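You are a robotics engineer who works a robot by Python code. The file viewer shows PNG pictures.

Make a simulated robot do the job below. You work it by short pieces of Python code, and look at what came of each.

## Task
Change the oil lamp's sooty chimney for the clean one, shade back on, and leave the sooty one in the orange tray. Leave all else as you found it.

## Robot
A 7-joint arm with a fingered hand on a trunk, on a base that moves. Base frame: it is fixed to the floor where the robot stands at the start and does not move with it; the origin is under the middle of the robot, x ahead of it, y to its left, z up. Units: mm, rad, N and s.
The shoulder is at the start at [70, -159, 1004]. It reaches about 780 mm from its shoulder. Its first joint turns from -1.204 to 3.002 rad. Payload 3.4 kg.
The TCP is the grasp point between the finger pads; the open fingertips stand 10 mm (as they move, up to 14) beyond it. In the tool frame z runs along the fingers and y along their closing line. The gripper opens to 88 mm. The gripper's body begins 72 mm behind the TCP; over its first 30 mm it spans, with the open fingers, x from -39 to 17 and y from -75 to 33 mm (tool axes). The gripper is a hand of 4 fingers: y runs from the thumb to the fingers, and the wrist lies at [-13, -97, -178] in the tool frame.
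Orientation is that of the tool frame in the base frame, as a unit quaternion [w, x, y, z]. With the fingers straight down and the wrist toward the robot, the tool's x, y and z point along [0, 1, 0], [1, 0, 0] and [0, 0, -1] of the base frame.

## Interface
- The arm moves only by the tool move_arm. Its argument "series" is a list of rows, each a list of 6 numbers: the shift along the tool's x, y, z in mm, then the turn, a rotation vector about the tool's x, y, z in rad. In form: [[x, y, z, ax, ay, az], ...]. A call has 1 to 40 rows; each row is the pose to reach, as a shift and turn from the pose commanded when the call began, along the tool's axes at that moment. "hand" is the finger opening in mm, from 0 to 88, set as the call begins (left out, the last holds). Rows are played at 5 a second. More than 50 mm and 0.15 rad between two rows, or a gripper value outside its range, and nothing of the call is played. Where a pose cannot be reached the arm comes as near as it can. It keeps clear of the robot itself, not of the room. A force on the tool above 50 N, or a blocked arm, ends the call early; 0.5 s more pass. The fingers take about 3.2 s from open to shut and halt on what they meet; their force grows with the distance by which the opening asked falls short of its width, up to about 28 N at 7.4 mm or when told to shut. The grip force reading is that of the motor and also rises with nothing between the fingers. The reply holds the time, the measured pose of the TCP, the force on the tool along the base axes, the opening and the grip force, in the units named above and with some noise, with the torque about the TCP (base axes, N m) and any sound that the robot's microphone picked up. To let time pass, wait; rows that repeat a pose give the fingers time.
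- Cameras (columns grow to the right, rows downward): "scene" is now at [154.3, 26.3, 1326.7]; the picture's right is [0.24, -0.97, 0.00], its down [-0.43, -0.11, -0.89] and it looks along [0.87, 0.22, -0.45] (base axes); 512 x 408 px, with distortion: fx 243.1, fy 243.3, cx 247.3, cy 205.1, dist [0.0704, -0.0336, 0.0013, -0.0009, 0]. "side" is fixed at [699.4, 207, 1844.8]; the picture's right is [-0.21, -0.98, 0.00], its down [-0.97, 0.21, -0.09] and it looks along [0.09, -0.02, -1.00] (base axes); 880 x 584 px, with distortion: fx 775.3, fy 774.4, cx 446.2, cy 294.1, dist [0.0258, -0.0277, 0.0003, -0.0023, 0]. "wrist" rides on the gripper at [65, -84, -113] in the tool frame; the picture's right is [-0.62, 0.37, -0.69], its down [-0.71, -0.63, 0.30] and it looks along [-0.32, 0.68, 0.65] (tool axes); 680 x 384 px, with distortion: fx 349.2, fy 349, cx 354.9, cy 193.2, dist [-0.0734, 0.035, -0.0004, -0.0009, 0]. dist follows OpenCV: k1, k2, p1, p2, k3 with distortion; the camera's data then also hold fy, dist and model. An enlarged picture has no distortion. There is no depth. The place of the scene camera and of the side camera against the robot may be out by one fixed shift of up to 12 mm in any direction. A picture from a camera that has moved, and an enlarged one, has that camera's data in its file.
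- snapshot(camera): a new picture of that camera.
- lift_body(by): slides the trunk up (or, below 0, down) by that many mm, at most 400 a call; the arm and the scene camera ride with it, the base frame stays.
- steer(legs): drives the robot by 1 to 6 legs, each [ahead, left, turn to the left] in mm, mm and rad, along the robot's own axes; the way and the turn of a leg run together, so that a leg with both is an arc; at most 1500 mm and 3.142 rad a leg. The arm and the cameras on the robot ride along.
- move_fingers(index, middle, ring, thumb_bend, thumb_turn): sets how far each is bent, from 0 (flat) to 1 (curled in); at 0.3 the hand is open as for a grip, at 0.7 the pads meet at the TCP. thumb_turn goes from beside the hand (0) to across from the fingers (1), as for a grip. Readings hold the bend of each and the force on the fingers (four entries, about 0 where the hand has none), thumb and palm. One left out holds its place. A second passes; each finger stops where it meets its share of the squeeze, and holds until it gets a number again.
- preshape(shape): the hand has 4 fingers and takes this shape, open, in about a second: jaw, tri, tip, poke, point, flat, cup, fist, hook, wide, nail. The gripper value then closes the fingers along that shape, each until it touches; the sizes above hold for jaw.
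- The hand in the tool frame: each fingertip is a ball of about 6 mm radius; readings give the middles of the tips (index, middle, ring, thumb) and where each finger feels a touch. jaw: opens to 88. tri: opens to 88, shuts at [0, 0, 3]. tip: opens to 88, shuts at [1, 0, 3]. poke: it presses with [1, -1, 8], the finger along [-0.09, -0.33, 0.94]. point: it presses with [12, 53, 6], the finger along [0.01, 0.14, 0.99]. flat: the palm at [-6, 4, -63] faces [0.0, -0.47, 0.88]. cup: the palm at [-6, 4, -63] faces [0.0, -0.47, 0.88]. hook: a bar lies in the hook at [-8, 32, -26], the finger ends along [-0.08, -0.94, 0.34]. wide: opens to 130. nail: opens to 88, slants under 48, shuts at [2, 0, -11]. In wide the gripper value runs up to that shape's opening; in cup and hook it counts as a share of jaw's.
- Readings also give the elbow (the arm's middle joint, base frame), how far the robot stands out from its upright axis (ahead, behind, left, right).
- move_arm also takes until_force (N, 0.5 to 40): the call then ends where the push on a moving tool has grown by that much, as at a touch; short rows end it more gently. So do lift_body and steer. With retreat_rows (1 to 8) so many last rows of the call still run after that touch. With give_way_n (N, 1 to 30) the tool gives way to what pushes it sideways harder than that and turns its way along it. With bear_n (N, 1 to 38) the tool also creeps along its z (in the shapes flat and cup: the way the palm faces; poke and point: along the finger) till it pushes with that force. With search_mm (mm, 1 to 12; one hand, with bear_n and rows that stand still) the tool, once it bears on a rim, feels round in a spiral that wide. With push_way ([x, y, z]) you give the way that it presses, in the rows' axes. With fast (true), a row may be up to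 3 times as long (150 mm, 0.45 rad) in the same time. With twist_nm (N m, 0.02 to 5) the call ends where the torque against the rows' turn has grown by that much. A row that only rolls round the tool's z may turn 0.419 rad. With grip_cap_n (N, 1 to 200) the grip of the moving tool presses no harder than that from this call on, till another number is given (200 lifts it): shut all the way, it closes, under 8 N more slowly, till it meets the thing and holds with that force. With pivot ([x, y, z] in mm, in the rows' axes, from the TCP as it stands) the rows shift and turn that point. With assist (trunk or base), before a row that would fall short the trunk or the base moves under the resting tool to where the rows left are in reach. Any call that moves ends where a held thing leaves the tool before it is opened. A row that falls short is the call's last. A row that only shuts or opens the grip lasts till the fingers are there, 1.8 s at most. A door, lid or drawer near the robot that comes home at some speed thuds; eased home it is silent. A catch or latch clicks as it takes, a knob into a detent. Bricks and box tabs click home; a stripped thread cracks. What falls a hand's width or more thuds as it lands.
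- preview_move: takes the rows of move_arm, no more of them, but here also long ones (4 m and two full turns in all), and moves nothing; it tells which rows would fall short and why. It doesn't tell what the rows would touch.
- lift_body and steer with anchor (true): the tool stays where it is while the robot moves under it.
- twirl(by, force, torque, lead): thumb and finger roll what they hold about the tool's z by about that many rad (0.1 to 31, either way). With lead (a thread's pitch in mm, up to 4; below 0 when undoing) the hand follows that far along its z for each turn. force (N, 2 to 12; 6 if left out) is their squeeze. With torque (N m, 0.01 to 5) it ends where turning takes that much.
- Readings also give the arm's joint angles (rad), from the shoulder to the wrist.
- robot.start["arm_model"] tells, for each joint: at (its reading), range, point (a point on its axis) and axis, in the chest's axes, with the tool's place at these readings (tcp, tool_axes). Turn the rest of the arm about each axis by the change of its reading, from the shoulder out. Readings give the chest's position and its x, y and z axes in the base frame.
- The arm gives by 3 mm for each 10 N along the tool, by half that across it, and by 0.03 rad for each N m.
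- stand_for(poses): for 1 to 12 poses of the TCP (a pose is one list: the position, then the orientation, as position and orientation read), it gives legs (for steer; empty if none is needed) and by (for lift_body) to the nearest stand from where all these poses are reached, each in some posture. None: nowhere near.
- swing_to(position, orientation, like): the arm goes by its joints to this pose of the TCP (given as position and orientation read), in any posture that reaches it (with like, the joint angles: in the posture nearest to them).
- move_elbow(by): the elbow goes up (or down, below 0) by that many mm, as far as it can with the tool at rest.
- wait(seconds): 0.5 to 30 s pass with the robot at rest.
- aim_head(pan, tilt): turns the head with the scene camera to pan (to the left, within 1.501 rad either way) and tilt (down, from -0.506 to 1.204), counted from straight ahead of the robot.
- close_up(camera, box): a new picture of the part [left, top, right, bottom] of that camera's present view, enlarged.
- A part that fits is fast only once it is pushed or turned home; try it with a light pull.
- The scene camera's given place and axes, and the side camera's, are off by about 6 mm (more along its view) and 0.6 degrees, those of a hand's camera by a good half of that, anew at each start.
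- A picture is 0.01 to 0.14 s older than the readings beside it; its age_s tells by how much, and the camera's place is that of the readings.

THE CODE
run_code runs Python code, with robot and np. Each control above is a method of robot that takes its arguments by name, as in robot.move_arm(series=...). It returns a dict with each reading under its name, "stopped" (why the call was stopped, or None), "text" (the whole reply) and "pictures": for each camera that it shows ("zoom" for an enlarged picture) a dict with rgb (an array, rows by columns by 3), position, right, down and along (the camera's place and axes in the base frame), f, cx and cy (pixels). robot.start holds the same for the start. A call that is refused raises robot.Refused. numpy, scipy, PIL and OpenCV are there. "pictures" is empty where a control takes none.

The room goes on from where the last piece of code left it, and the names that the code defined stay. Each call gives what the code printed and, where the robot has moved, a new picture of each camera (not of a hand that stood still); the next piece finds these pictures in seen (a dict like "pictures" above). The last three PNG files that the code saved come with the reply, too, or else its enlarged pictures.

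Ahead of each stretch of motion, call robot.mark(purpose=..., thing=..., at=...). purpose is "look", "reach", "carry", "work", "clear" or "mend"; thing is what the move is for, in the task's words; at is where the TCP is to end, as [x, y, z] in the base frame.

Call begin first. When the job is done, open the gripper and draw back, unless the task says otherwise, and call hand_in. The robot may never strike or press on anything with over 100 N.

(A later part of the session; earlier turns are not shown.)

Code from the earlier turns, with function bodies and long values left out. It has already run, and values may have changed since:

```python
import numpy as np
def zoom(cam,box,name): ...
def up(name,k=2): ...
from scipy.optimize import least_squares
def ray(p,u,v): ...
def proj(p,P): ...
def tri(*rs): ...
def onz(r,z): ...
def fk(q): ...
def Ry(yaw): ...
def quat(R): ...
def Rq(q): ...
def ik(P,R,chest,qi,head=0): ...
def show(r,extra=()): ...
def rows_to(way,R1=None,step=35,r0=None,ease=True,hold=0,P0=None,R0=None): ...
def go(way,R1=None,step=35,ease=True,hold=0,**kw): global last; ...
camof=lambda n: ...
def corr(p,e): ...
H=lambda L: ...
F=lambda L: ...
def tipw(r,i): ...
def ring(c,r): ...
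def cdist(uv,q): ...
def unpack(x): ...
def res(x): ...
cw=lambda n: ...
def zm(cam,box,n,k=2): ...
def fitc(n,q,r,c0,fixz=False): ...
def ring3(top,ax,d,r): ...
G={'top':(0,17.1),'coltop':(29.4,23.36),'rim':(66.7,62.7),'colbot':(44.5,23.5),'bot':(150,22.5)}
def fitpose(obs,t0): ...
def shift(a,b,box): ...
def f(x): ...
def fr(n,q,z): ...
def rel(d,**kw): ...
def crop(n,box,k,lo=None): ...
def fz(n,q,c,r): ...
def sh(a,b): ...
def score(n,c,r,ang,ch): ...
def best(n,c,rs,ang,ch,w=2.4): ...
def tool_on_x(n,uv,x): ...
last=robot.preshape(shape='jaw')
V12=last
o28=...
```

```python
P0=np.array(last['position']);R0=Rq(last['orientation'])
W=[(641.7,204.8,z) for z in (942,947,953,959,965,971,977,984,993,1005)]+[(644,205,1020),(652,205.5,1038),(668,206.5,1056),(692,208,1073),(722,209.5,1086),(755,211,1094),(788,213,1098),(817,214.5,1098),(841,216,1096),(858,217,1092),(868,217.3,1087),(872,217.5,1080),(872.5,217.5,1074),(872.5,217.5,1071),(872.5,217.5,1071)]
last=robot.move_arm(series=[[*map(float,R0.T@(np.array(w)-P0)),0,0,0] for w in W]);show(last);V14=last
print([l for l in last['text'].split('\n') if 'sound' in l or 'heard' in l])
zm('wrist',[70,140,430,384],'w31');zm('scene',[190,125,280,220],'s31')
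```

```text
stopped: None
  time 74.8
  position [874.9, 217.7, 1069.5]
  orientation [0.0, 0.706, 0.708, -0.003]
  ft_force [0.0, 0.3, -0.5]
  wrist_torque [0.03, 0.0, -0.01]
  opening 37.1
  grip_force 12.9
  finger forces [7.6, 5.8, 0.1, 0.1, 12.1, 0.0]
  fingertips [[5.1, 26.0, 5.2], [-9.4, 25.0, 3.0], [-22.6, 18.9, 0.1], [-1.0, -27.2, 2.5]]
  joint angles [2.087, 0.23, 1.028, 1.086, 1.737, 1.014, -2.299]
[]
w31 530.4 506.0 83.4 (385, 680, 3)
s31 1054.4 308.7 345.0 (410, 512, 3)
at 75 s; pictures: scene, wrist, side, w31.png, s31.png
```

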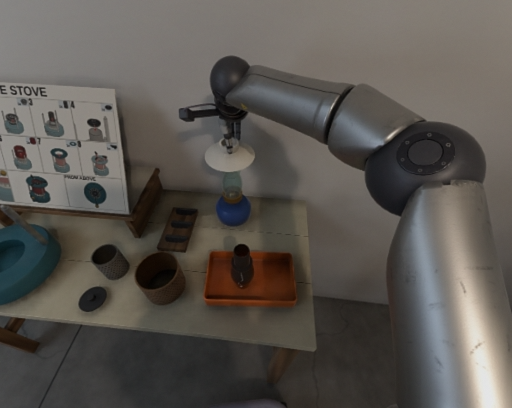

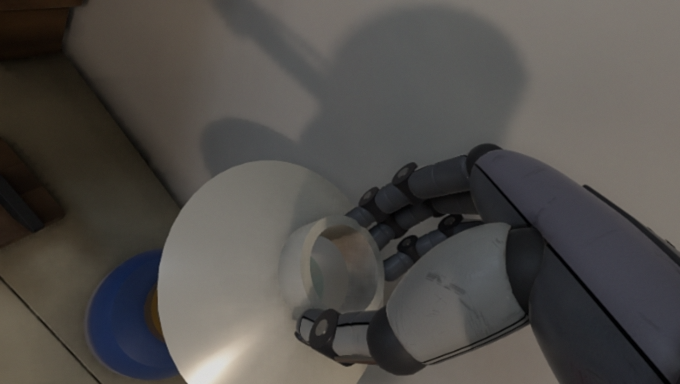

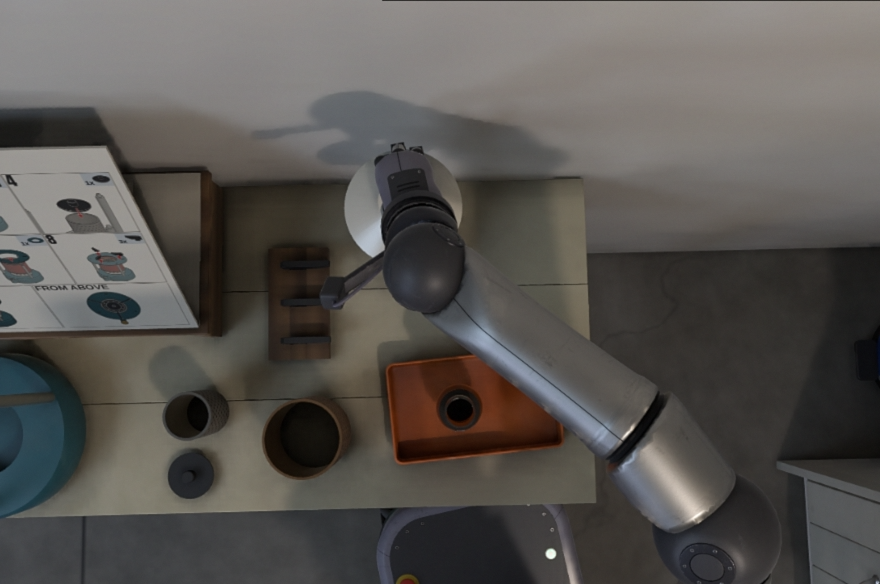

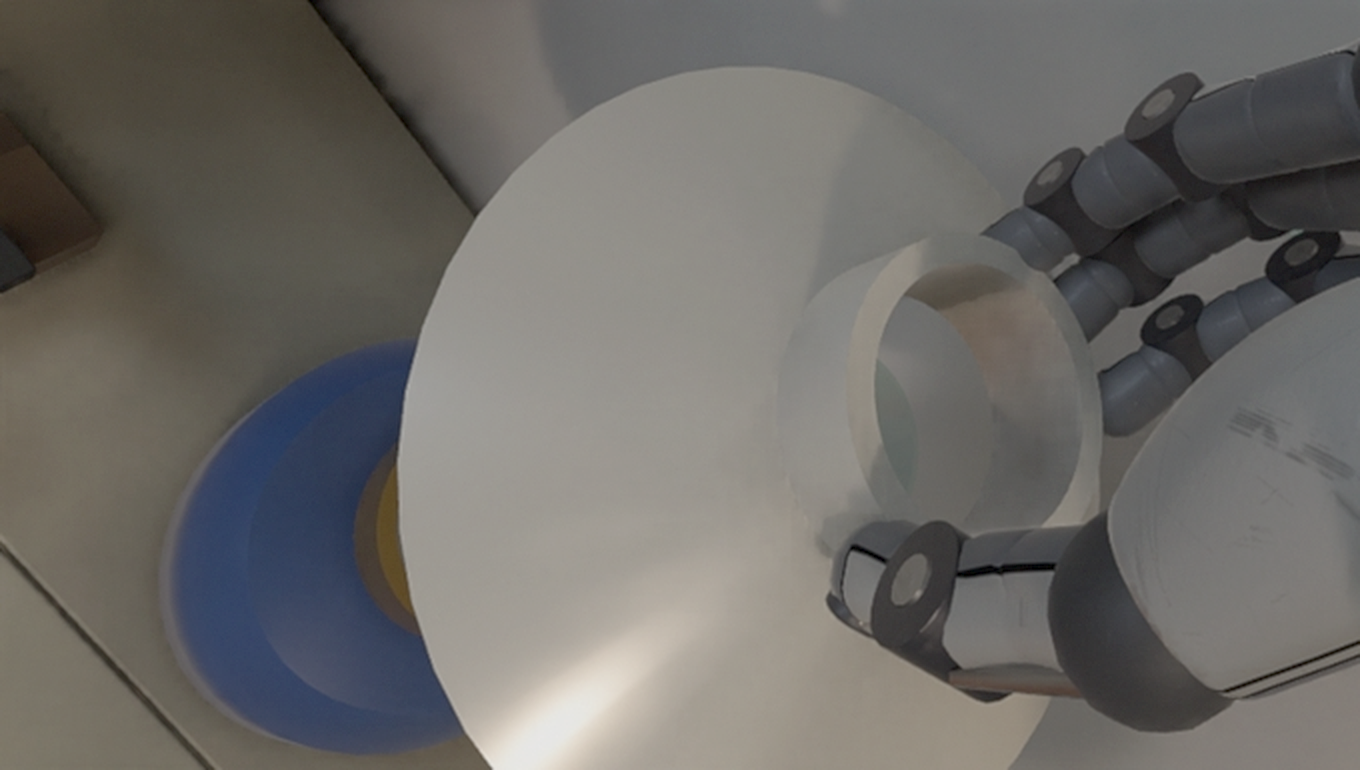

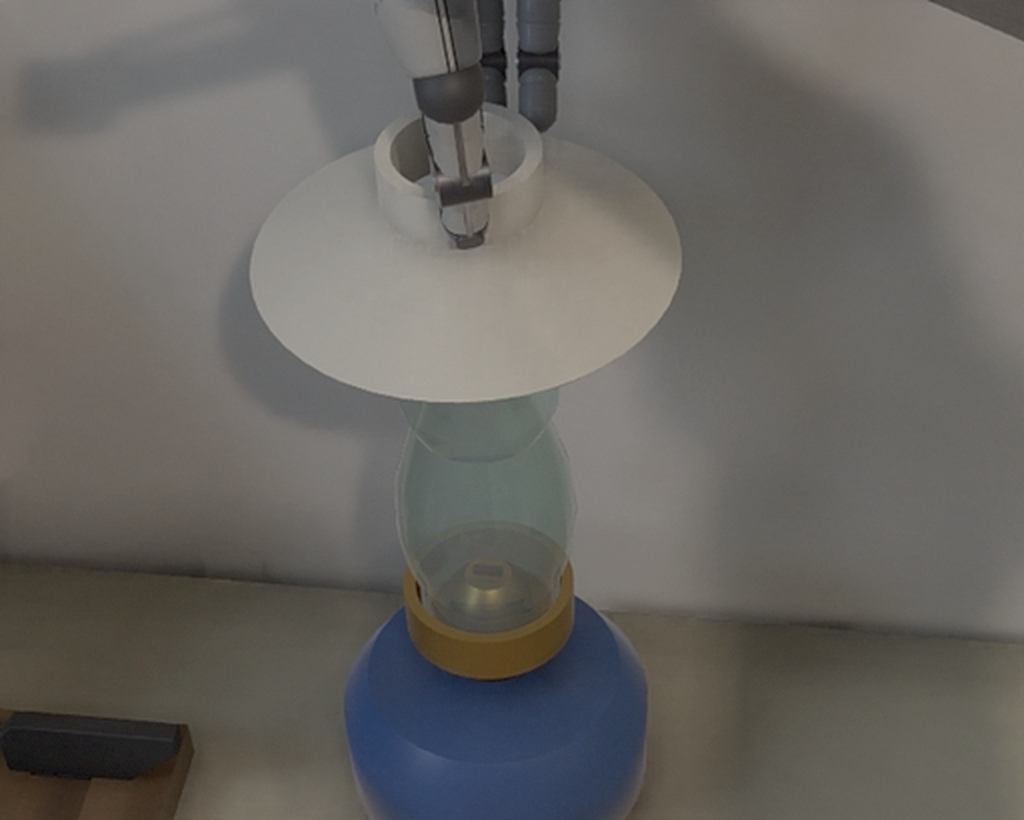

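```python
ow=[('w31','rim',H([(750,66),(640,86),(560,131),(475,216),(417,340),(398,480),(418,630),(465,735),(850,86),(940,139),(1048,703)])),
('w31','coltop',H([(847,390),(868,295),(950,234),(865,470),(1103,420),(1085,335),(1040,268)]))]
os_=[('s31','rim',H([(250,268),(682,255),(467,403),(403,398),(558,386),(365,150),(560,139)])),('s31','coltop',H([(374,155),(543,152)]))]
print('wrist');xw=fitpose(ow,[872,217,1103]);print('both');xb=fitpose(ow+os_,[872,217,1103])
for x in (xw,xb): print('hole low edge',x[:3]-np.r_[x[3:],1]*50,'collar top',x[:3]-np.r_[x[3:],1]*30)
print('chimney arc',fitc('w31',H([(880,362),(905,397),(917,445),(911,485)]),17.3,[870,217,1037.4],True))
print('btop w',fitc('w31',H([(247,570),(268,480),(320,410),(380,374),(262,635),(310,688),(380,712)]),44.0,[870,217,857],True))
print('cupbot w',fitc('w31',H([(355,535),(370,475),(395,446),(370,595),(410,631)]),28.9,[870,217,882.7],True))
print('cup s',fitc('s31',H([(404,583),(574,583),(489,643)]),29.1,[870,217,901],True))
print('flange s',fitc('s31',H([(478,462),(401,405),(557,398),(430,446),(530,443)]),26.8,[870,217,982],True))
for z in (1034,1036,1038): print(z,fr('s31',os_[0][2],z),fr('w31',ow[0][2],z))
print('hole',fr('w31',H([(875,385),(895,305),(960,264),(1040,305),(1081,420),(1065,495),(895,472)]),xw[2]-30))
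t=least_squares(lambda d:cdist(proj(cw('w31'),ring3(xw[:3],np.r_[xw[3:],1],d[0],19.3)),H([(905,296),(960,338),(992,430),(975,505)])),[50]);print('hole depth',t.x-29.8,t.fun)
```

```text
wrist
top [ 870.5  218.5 1104. ] tilt [-0.007  0.009] bottom [871.6 217.1 954. ] rms 0.45 sd [0.293 0.256 0.243 0.004 0.004]
both
top [ 870.3  218.4 1103.7] tilt [-0.011  0.009] bottom [872.  217.1 953.8] rms 0.7 sd [0.251 0.226 0.22  0.004 0.004]
hole low edge [ 870.845  218.035 1053.96 ] collar top [ 870.699  218.216 1073.96 ]
hole low edge [ 870.871  217.981 1053.748] collar top [ 870.644  218.158 1073.748]
chimney arc (array([869.1, 217.3]), np.float64(0.37))
btop w (array([868.7, 217.4]), np.float64(1.21))
cupbot w (array([870. , 216.5]), np.float64(0.41))
cup s (array([869.4, 217.2]), np.float64(0.06))
flange s (array([869.5, 216.9]), np.float64(2.72))
1034 [872.99 217.99  64.27] [872.29 216.48  64.74]
1036 [870.34 217.99  63.93] [871.19 217.44  63.87]
1038 [867.69 218.    63.6 ] [870.1  218.39  62.99]
hole [870.38 218.39  19.27]
hole depth [20.478] [ 0.252 -0.656  0.104  0.439]
at 75 s; pictures: none, as the robot has not moved
```

```python
rel([(-1.7,-0.8,-8),(-1.7,-0.8,-14)],step=6,hold=1)
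zm('wrist',[255,200,405,330],'w32');zm('scene',[190,125,280,220],'s32')
```

```text
stopped: None
  time 76.0
  position [871.0, 216.6, 1056.2]
  orientation [0.0, 0.706, 0.708, -0.003]
  ft_force [0.9, 0.0, -0.7]
  wrist_torque [0.0, 0.01, 0.01]
  opening 37.0
  grip_force 13.1
  finger forces [7.9, 5.8, 0.0, 0.0, 12.4, 0.1]
  fingertips [[4.2, 26.4, 3.9], [-9.4, 25.0, 3.0], [-22.6, 18.9, 0.1], [0.8, -27.4, 2.8]]
  joint angles [2.08, 0.244, 1.012, 1.129, 1.712, 0.988, -2.262]
  elbow [536.3, 34.2, 1254.3]
  chest position [218.6, 234.2, 1133.4]
w32 1016.2 413.5 -19.8 (385, 680, 3)
s32 1054.4 308.7 345.0 (410, 512, 3)
at 76 s; pictures: scene, wrist, side, w32.png, s32.png
```

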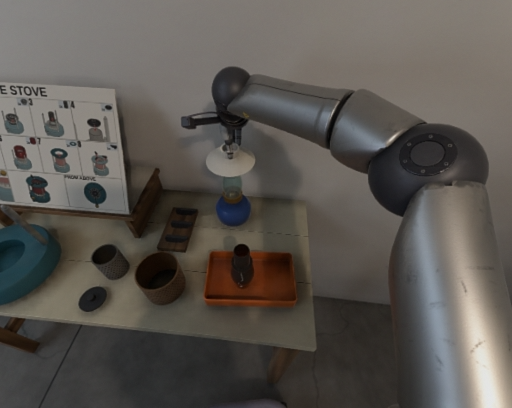

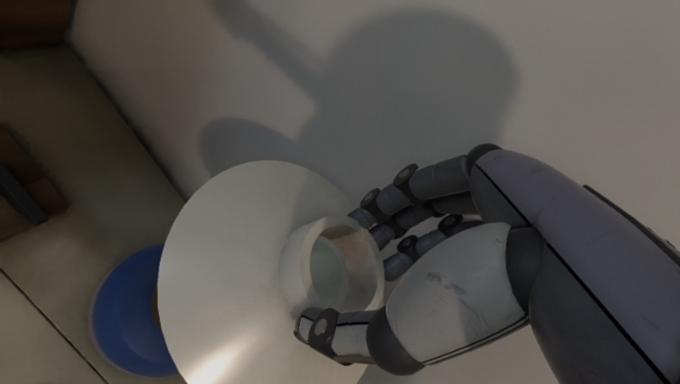

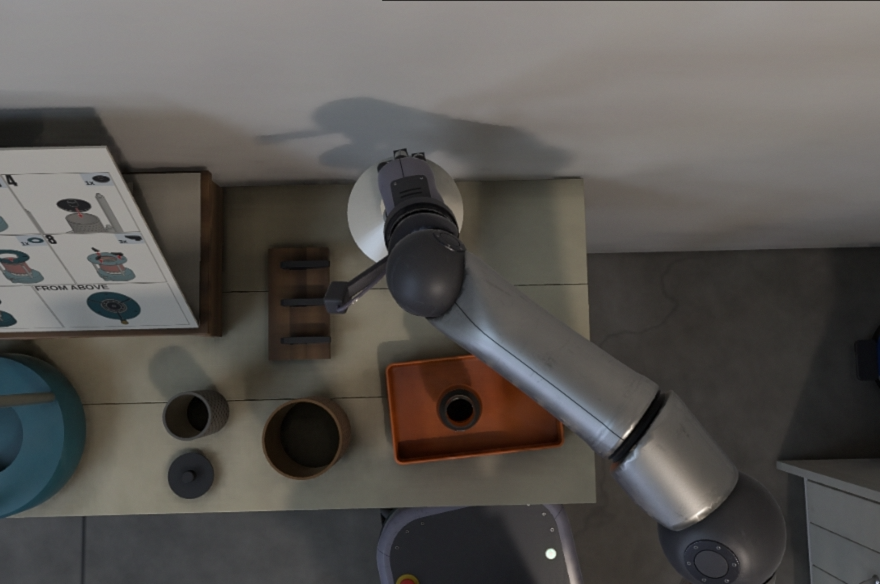

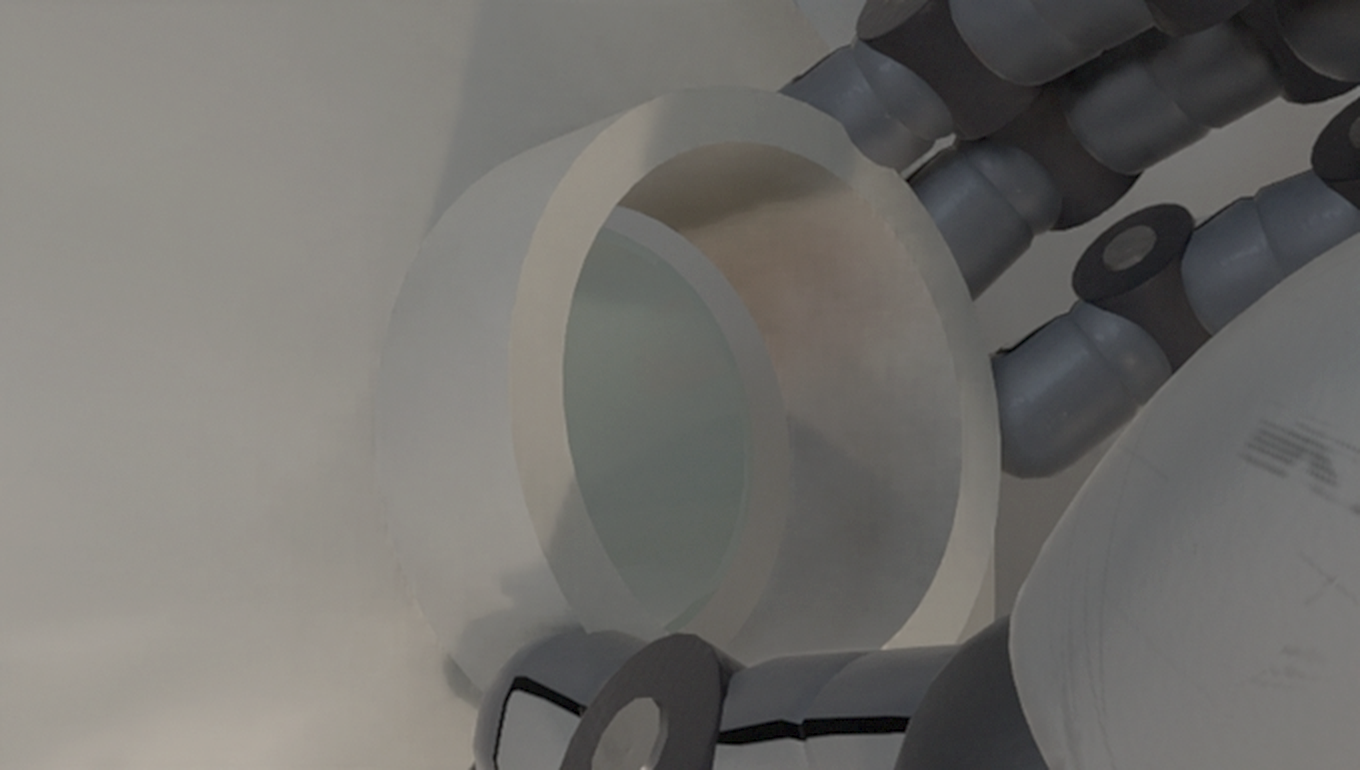

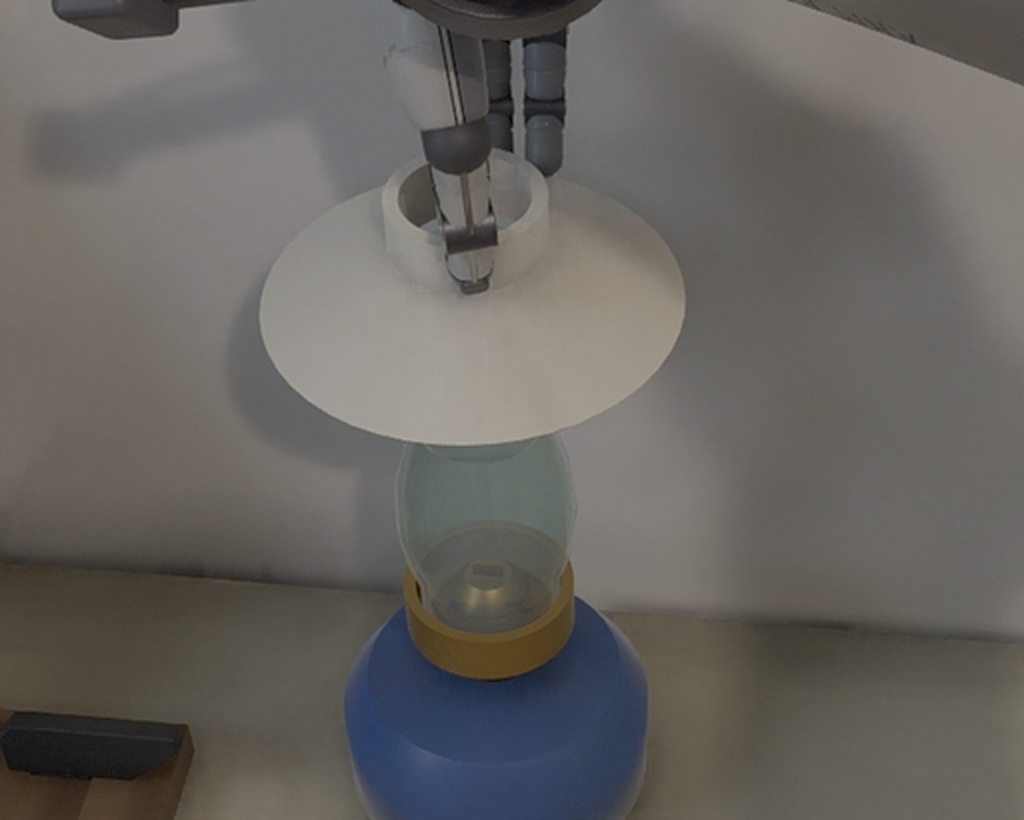

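```python
ct=fitc('w32',H([(510,370),(545,210),(620,118),(720,86),(820,112),(930,215),(1001,450),(535,525),(580,618)]),23.7,[869,217,1060]);print(ct)
zl=1040.2
h=fitc('w32',H([(620,205),(690,245),(750,315),(789,420),(783,530),(740,630)]),19.3,[869,217,zl],True)
c=fitc('w32',H([(604,226),(660,258),(715,322),(750,430),(745,510),(712,600),(682,630)]),17.3,[869,217,1037.4],True)
print(h,c,c[0]-h[0], fitc('s32',H([(260,312),(686,297),(473,445)]),63.7,[869,217,1023],True))
d=c[0]-h[0];assert np.linalg.norm(d)<1.6
rel([(d[0],d[1],-1.5),(d[0],d[1],-60)],step=2.6,ease=False,until_force=2.5)
zm('wrist',[130,150,460,384],'w33');zm('scene',[190,140,280,230],'s33')
```

```text
(array([ 867.3,  218.2, 1060.5]), np.float64(0.62))
(array([867.8, 217.9]), np.float64(0.86)) (array([868.6, 218.2]), np.float64(0.64)) [0.8 0.3] (array([866.6, 216.9]), np.float64(0.67))
stopped: stopped in row 24: the force on the tool changed by as much as was asked; the commanded pose now lies on the row's line, as far along as the tool got
  time 81.2
  position [871.3, 216.4, 1004.3]
  orientation [0.0, 0.706, 0.708, -0.003]
  ft_force [0.4, 0.1, 0.2]
  wrist_torque [0.01, 0.0, -0.02]
  opening 37.1
  grip_force 12.5
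  finger forces [8.1, 5.0, 0.0, 0.1, 12.8, 0.1]
  fingertips [[5.8, 25.9, 3.7], [-9.4, 25.0, 3.0], [-22.6, 18.9, 0.1], [-0.1, -26.5, 2.4]]
  joint angles [2.016, 0.248, 0.96, 1.183, 1.634, 0.895, -2.168]
  elbow [542.1, 28.9, 1239.1]
  chest position [218.5, 234.1, 1133.4]
time: 81.2
position: [871.3, 216.4, 1004.3]
orientation: [0.0, 0.706, 0.708, -0.003]
ft_force: [0.4, 0.1, 0.2]
wrist_torque: [0.01, 0.0, -0.02]
opening: 37.1
grip_force: 12.5
shape: jaw
bend: [0.52, 0.53, 0.59, 0.55, 1.0]
finger forces: [8.1, 5.0, 0.0, 0.1, 12.8, 0.1]
fingertips: [[5.8, 25.9, 3.7], [-9.4, 25.0, 3.0], [-22.6, 18.9, 0.1], [-0.1, -26.5, 2.4]]
touch: [[5.1, 21.8, 4.2], [-7.2, 20.9, 2.5], -, [-0.7, -22.5, 1.6]]
joint angles: [2.016, 0.248, 0.96, 1.183, 1.634, 0.895, -2.168]
elbow: [542.1, 28.9, 1239.1]
joints allow a turn about the tool's z of: [1.047, -0.524]
trunk travel left (down, up): [-756.0, 84.0]
robot x, y, heading: [218.7, 231.9, 0.003]
stands out: [709.0, 253.0, 260.0, 283.0]
chest position: [218.5, 234.1, 1133.4]
chest axes: [[1.0, 0.0043, -0.001], [-0.0043, 1.0, 0.0008], [0.001, -0.0008, 1.0]]
head pan, tilt: [-0.099, 0.848]
stopped in row 24: the force on the tool changed by as much as was asked; the commanded pose now lies on the row's line, as far along as the tool got
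w33 555.0 439.1 70.2 (385, 680, 3)
s33 1110.6 311.5 296.0 (410, 512, 3)
at 81 s; pictures: scene, wrist, side, w33.png, s33.png
```

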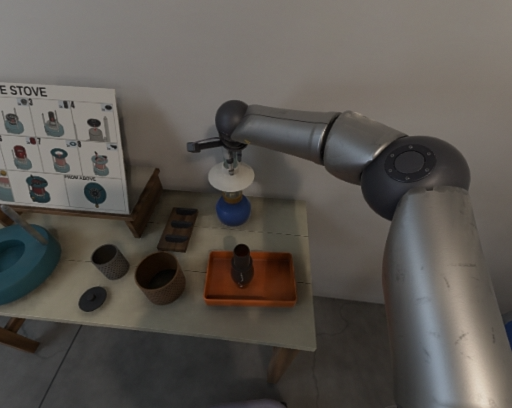

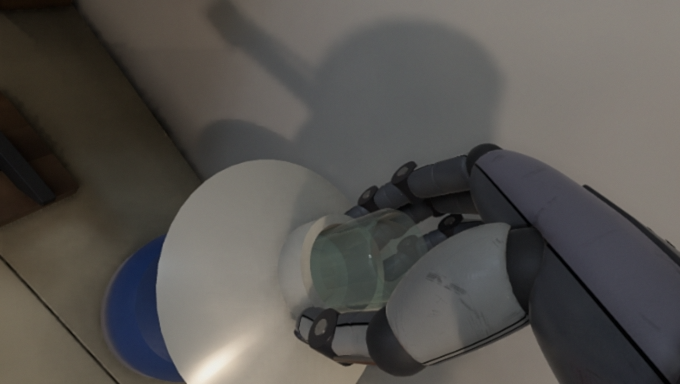

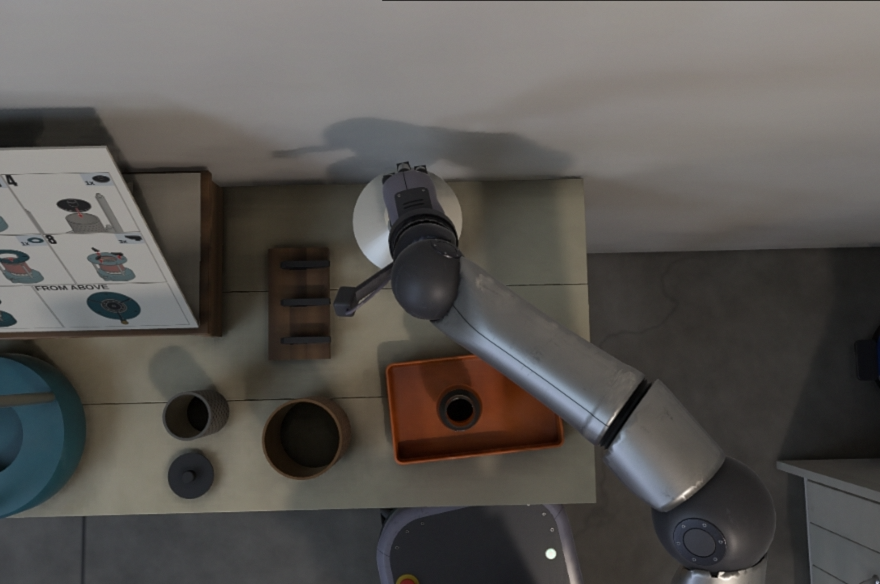

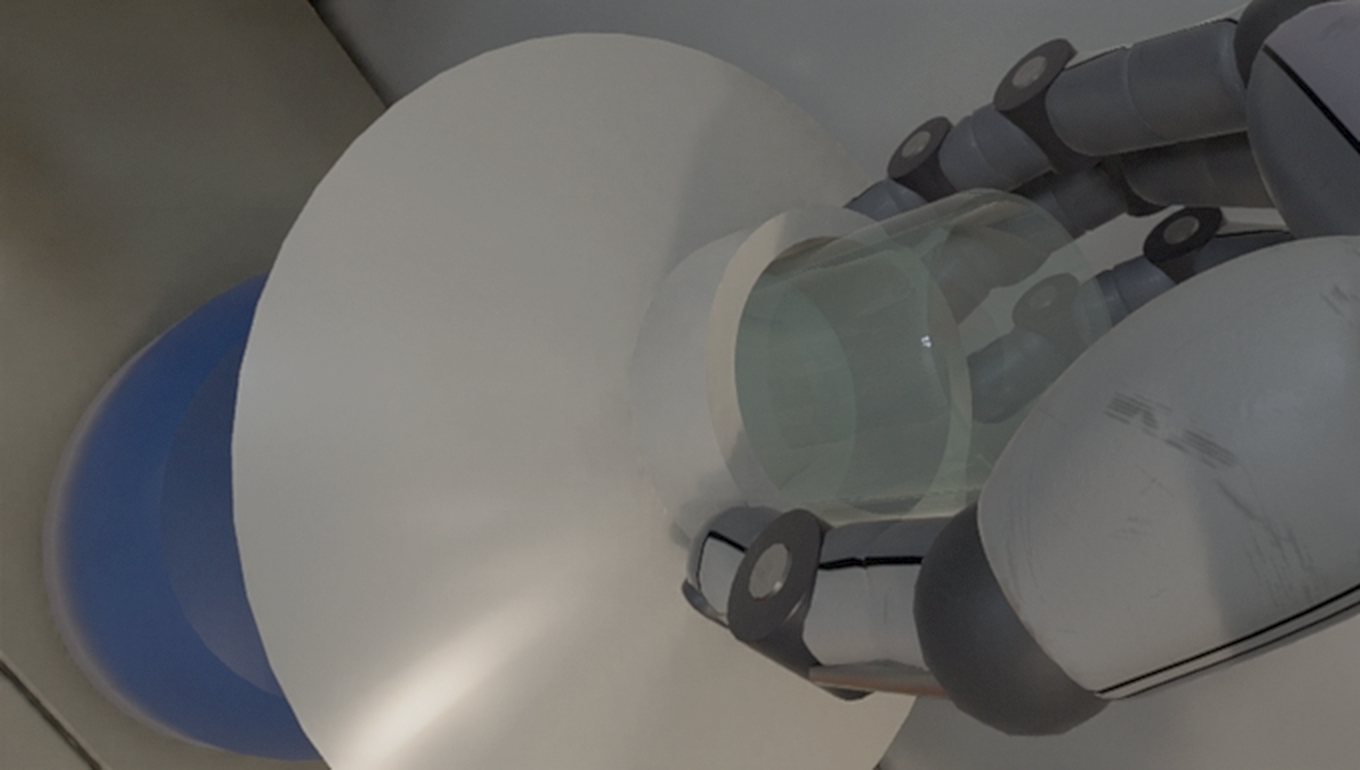

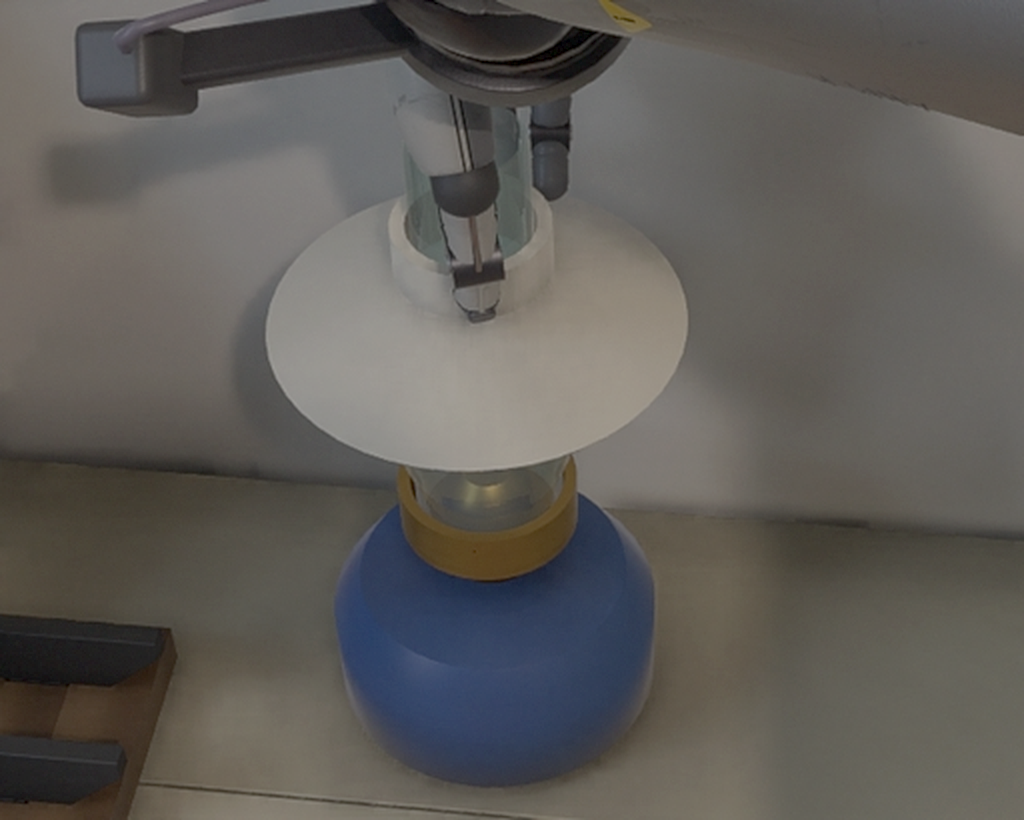

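```python
robot.mark(purpose='clear',thing='shade',at=[710,40,1110])
last=robot.move_arm(series=[[0,0,0,0,0,0]],hand=70);show(last)
assert last['opening']>60
go([(871,216.5,1058),(862,210,1078),(820,165,1098),(710,40,1110)],None,32)
zm('scene',[190,140,280,230],'s34');zm('side',[330,150,610,480],'d34',1);zm('wrist',[0,0,420,240],'w34')
```

```text
stopped: None
  time 82.5
  position [871.3, 216.6, 1004.0]
  orientation [0.0, 0.706, 0.708, -0.003]
  ft_force [-0.5, -0.2, 0.5]
  wrist_torque [0.02, -0.02, -0.02]
  opening 71.3
  grip_force 0.0
  finger forces [0.1, 0.0, 0.0, 0.0, 0.1, 0.0]
  fingertips [[5.6, 40.0, 3.8], [-9.4, 40.2, 3.4], [-22.8, 41.3, 0.7], [0.7, -41.4, 1.9]]
  joint angles [2.016, 0.248, 0.96, 1.185, 1.634, 0.894, -2.166]
stopped: None
  time 86.2
  position [707.9, 39.8, 1108.5]
  orientation [0.0, 0.706, 0.708, -0.002]
  ft_force [-0.4, 0.3, 0.8]
  wrist_torque [0.01, 0.01, 0.0]
  opening 71.3
  grip_force 0.0
  finger forces [0.1, 0.1, 0.0, 0.1, 0.0, 0.0]
  fingertips [[5.6, 40.0, 3.8], [-9.4, 40.2, 3.4], [-22.8, 41.3, 0.7], [0.7, -41.4, 1.9]]
  joint angles [2.585, 1.054, 0.89, 1.976, 1.6, 1.18, -2.288]
  elbow [388.8, -155.2, 1257.4]
  chest position [217.4, 233.5, 1133.2]
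s34 1110.6 311.5 296.0 (410, 512, 3)
d34 1363.4 397.9 253.4 (580, 880, 3)
w34 541.8 572.0 309.1 (385, 680, 3)
at 86 s; pictures: scene, wrist, side, s34.png, d34.png, w34.png
```

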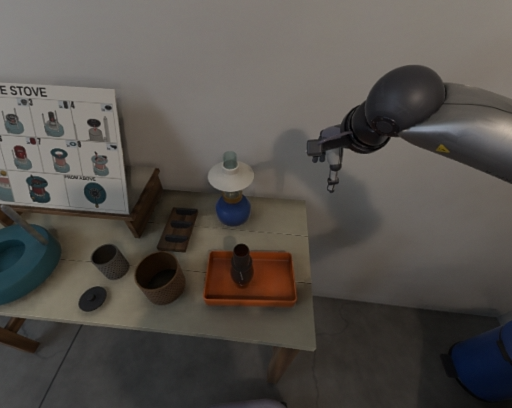

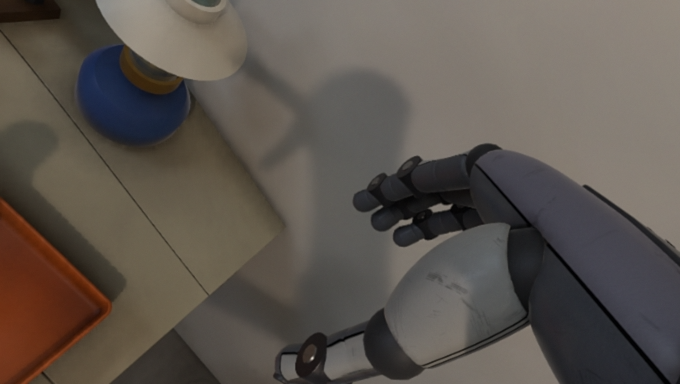

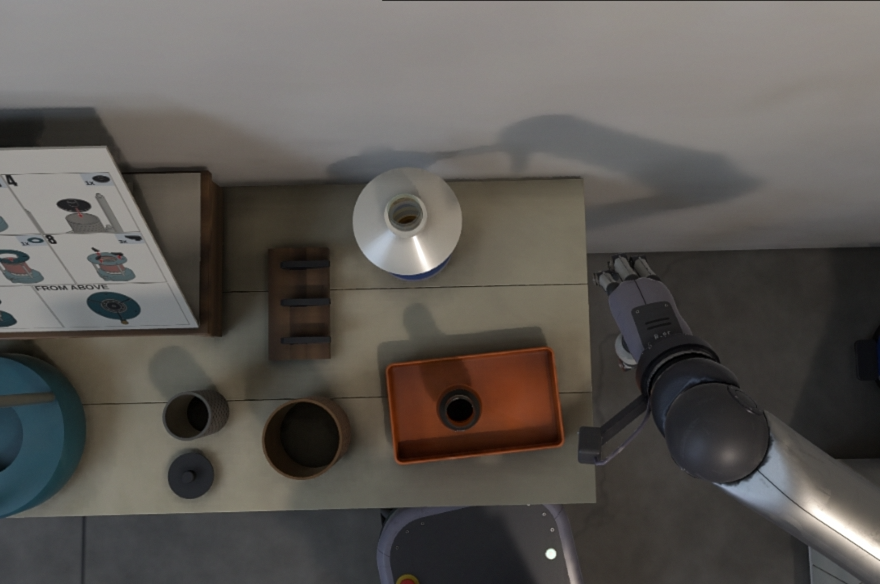

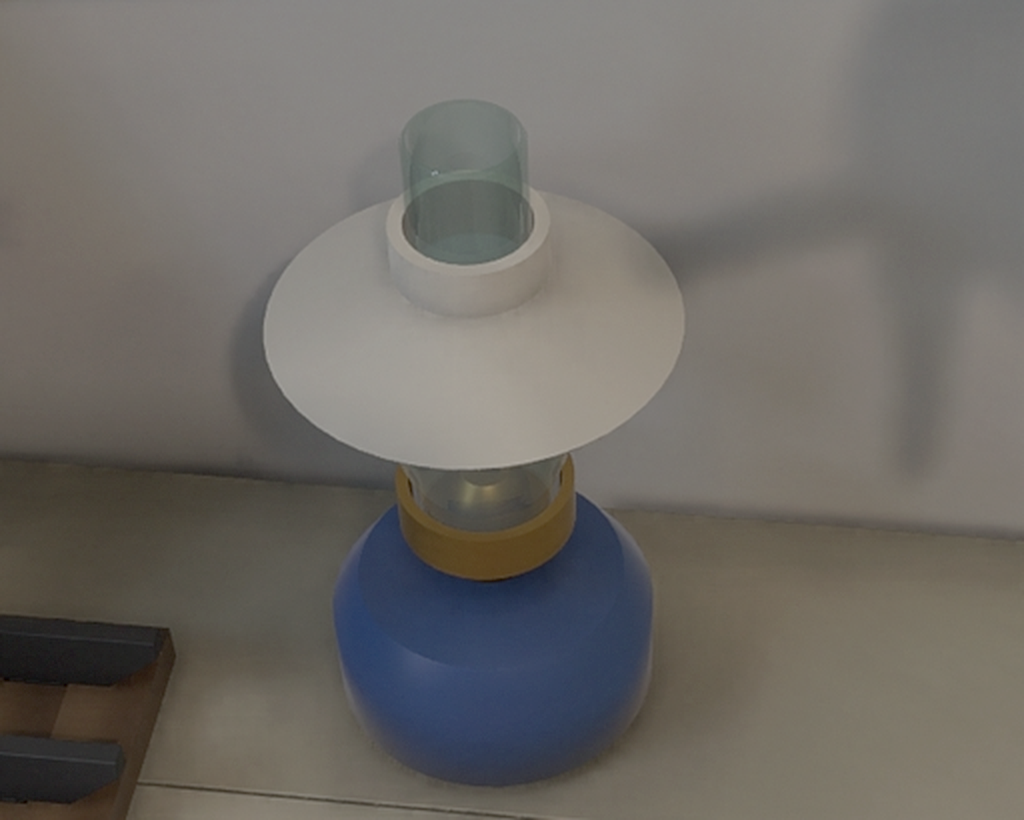

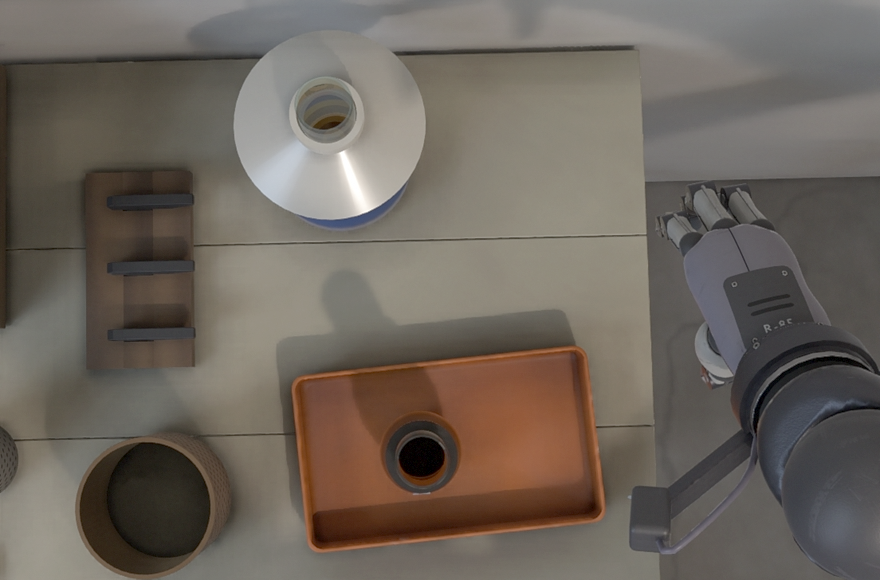

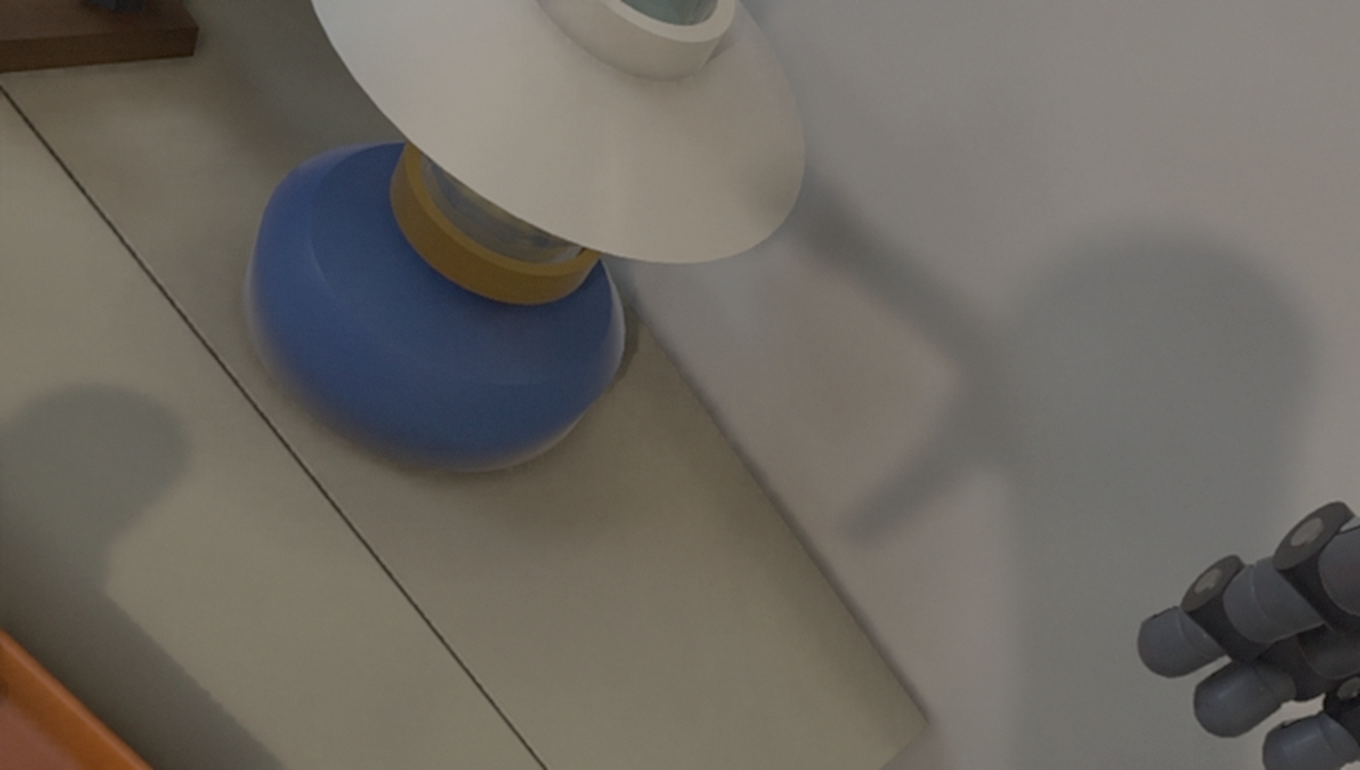

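Request:
hand_in()

```text
Handed in.
```

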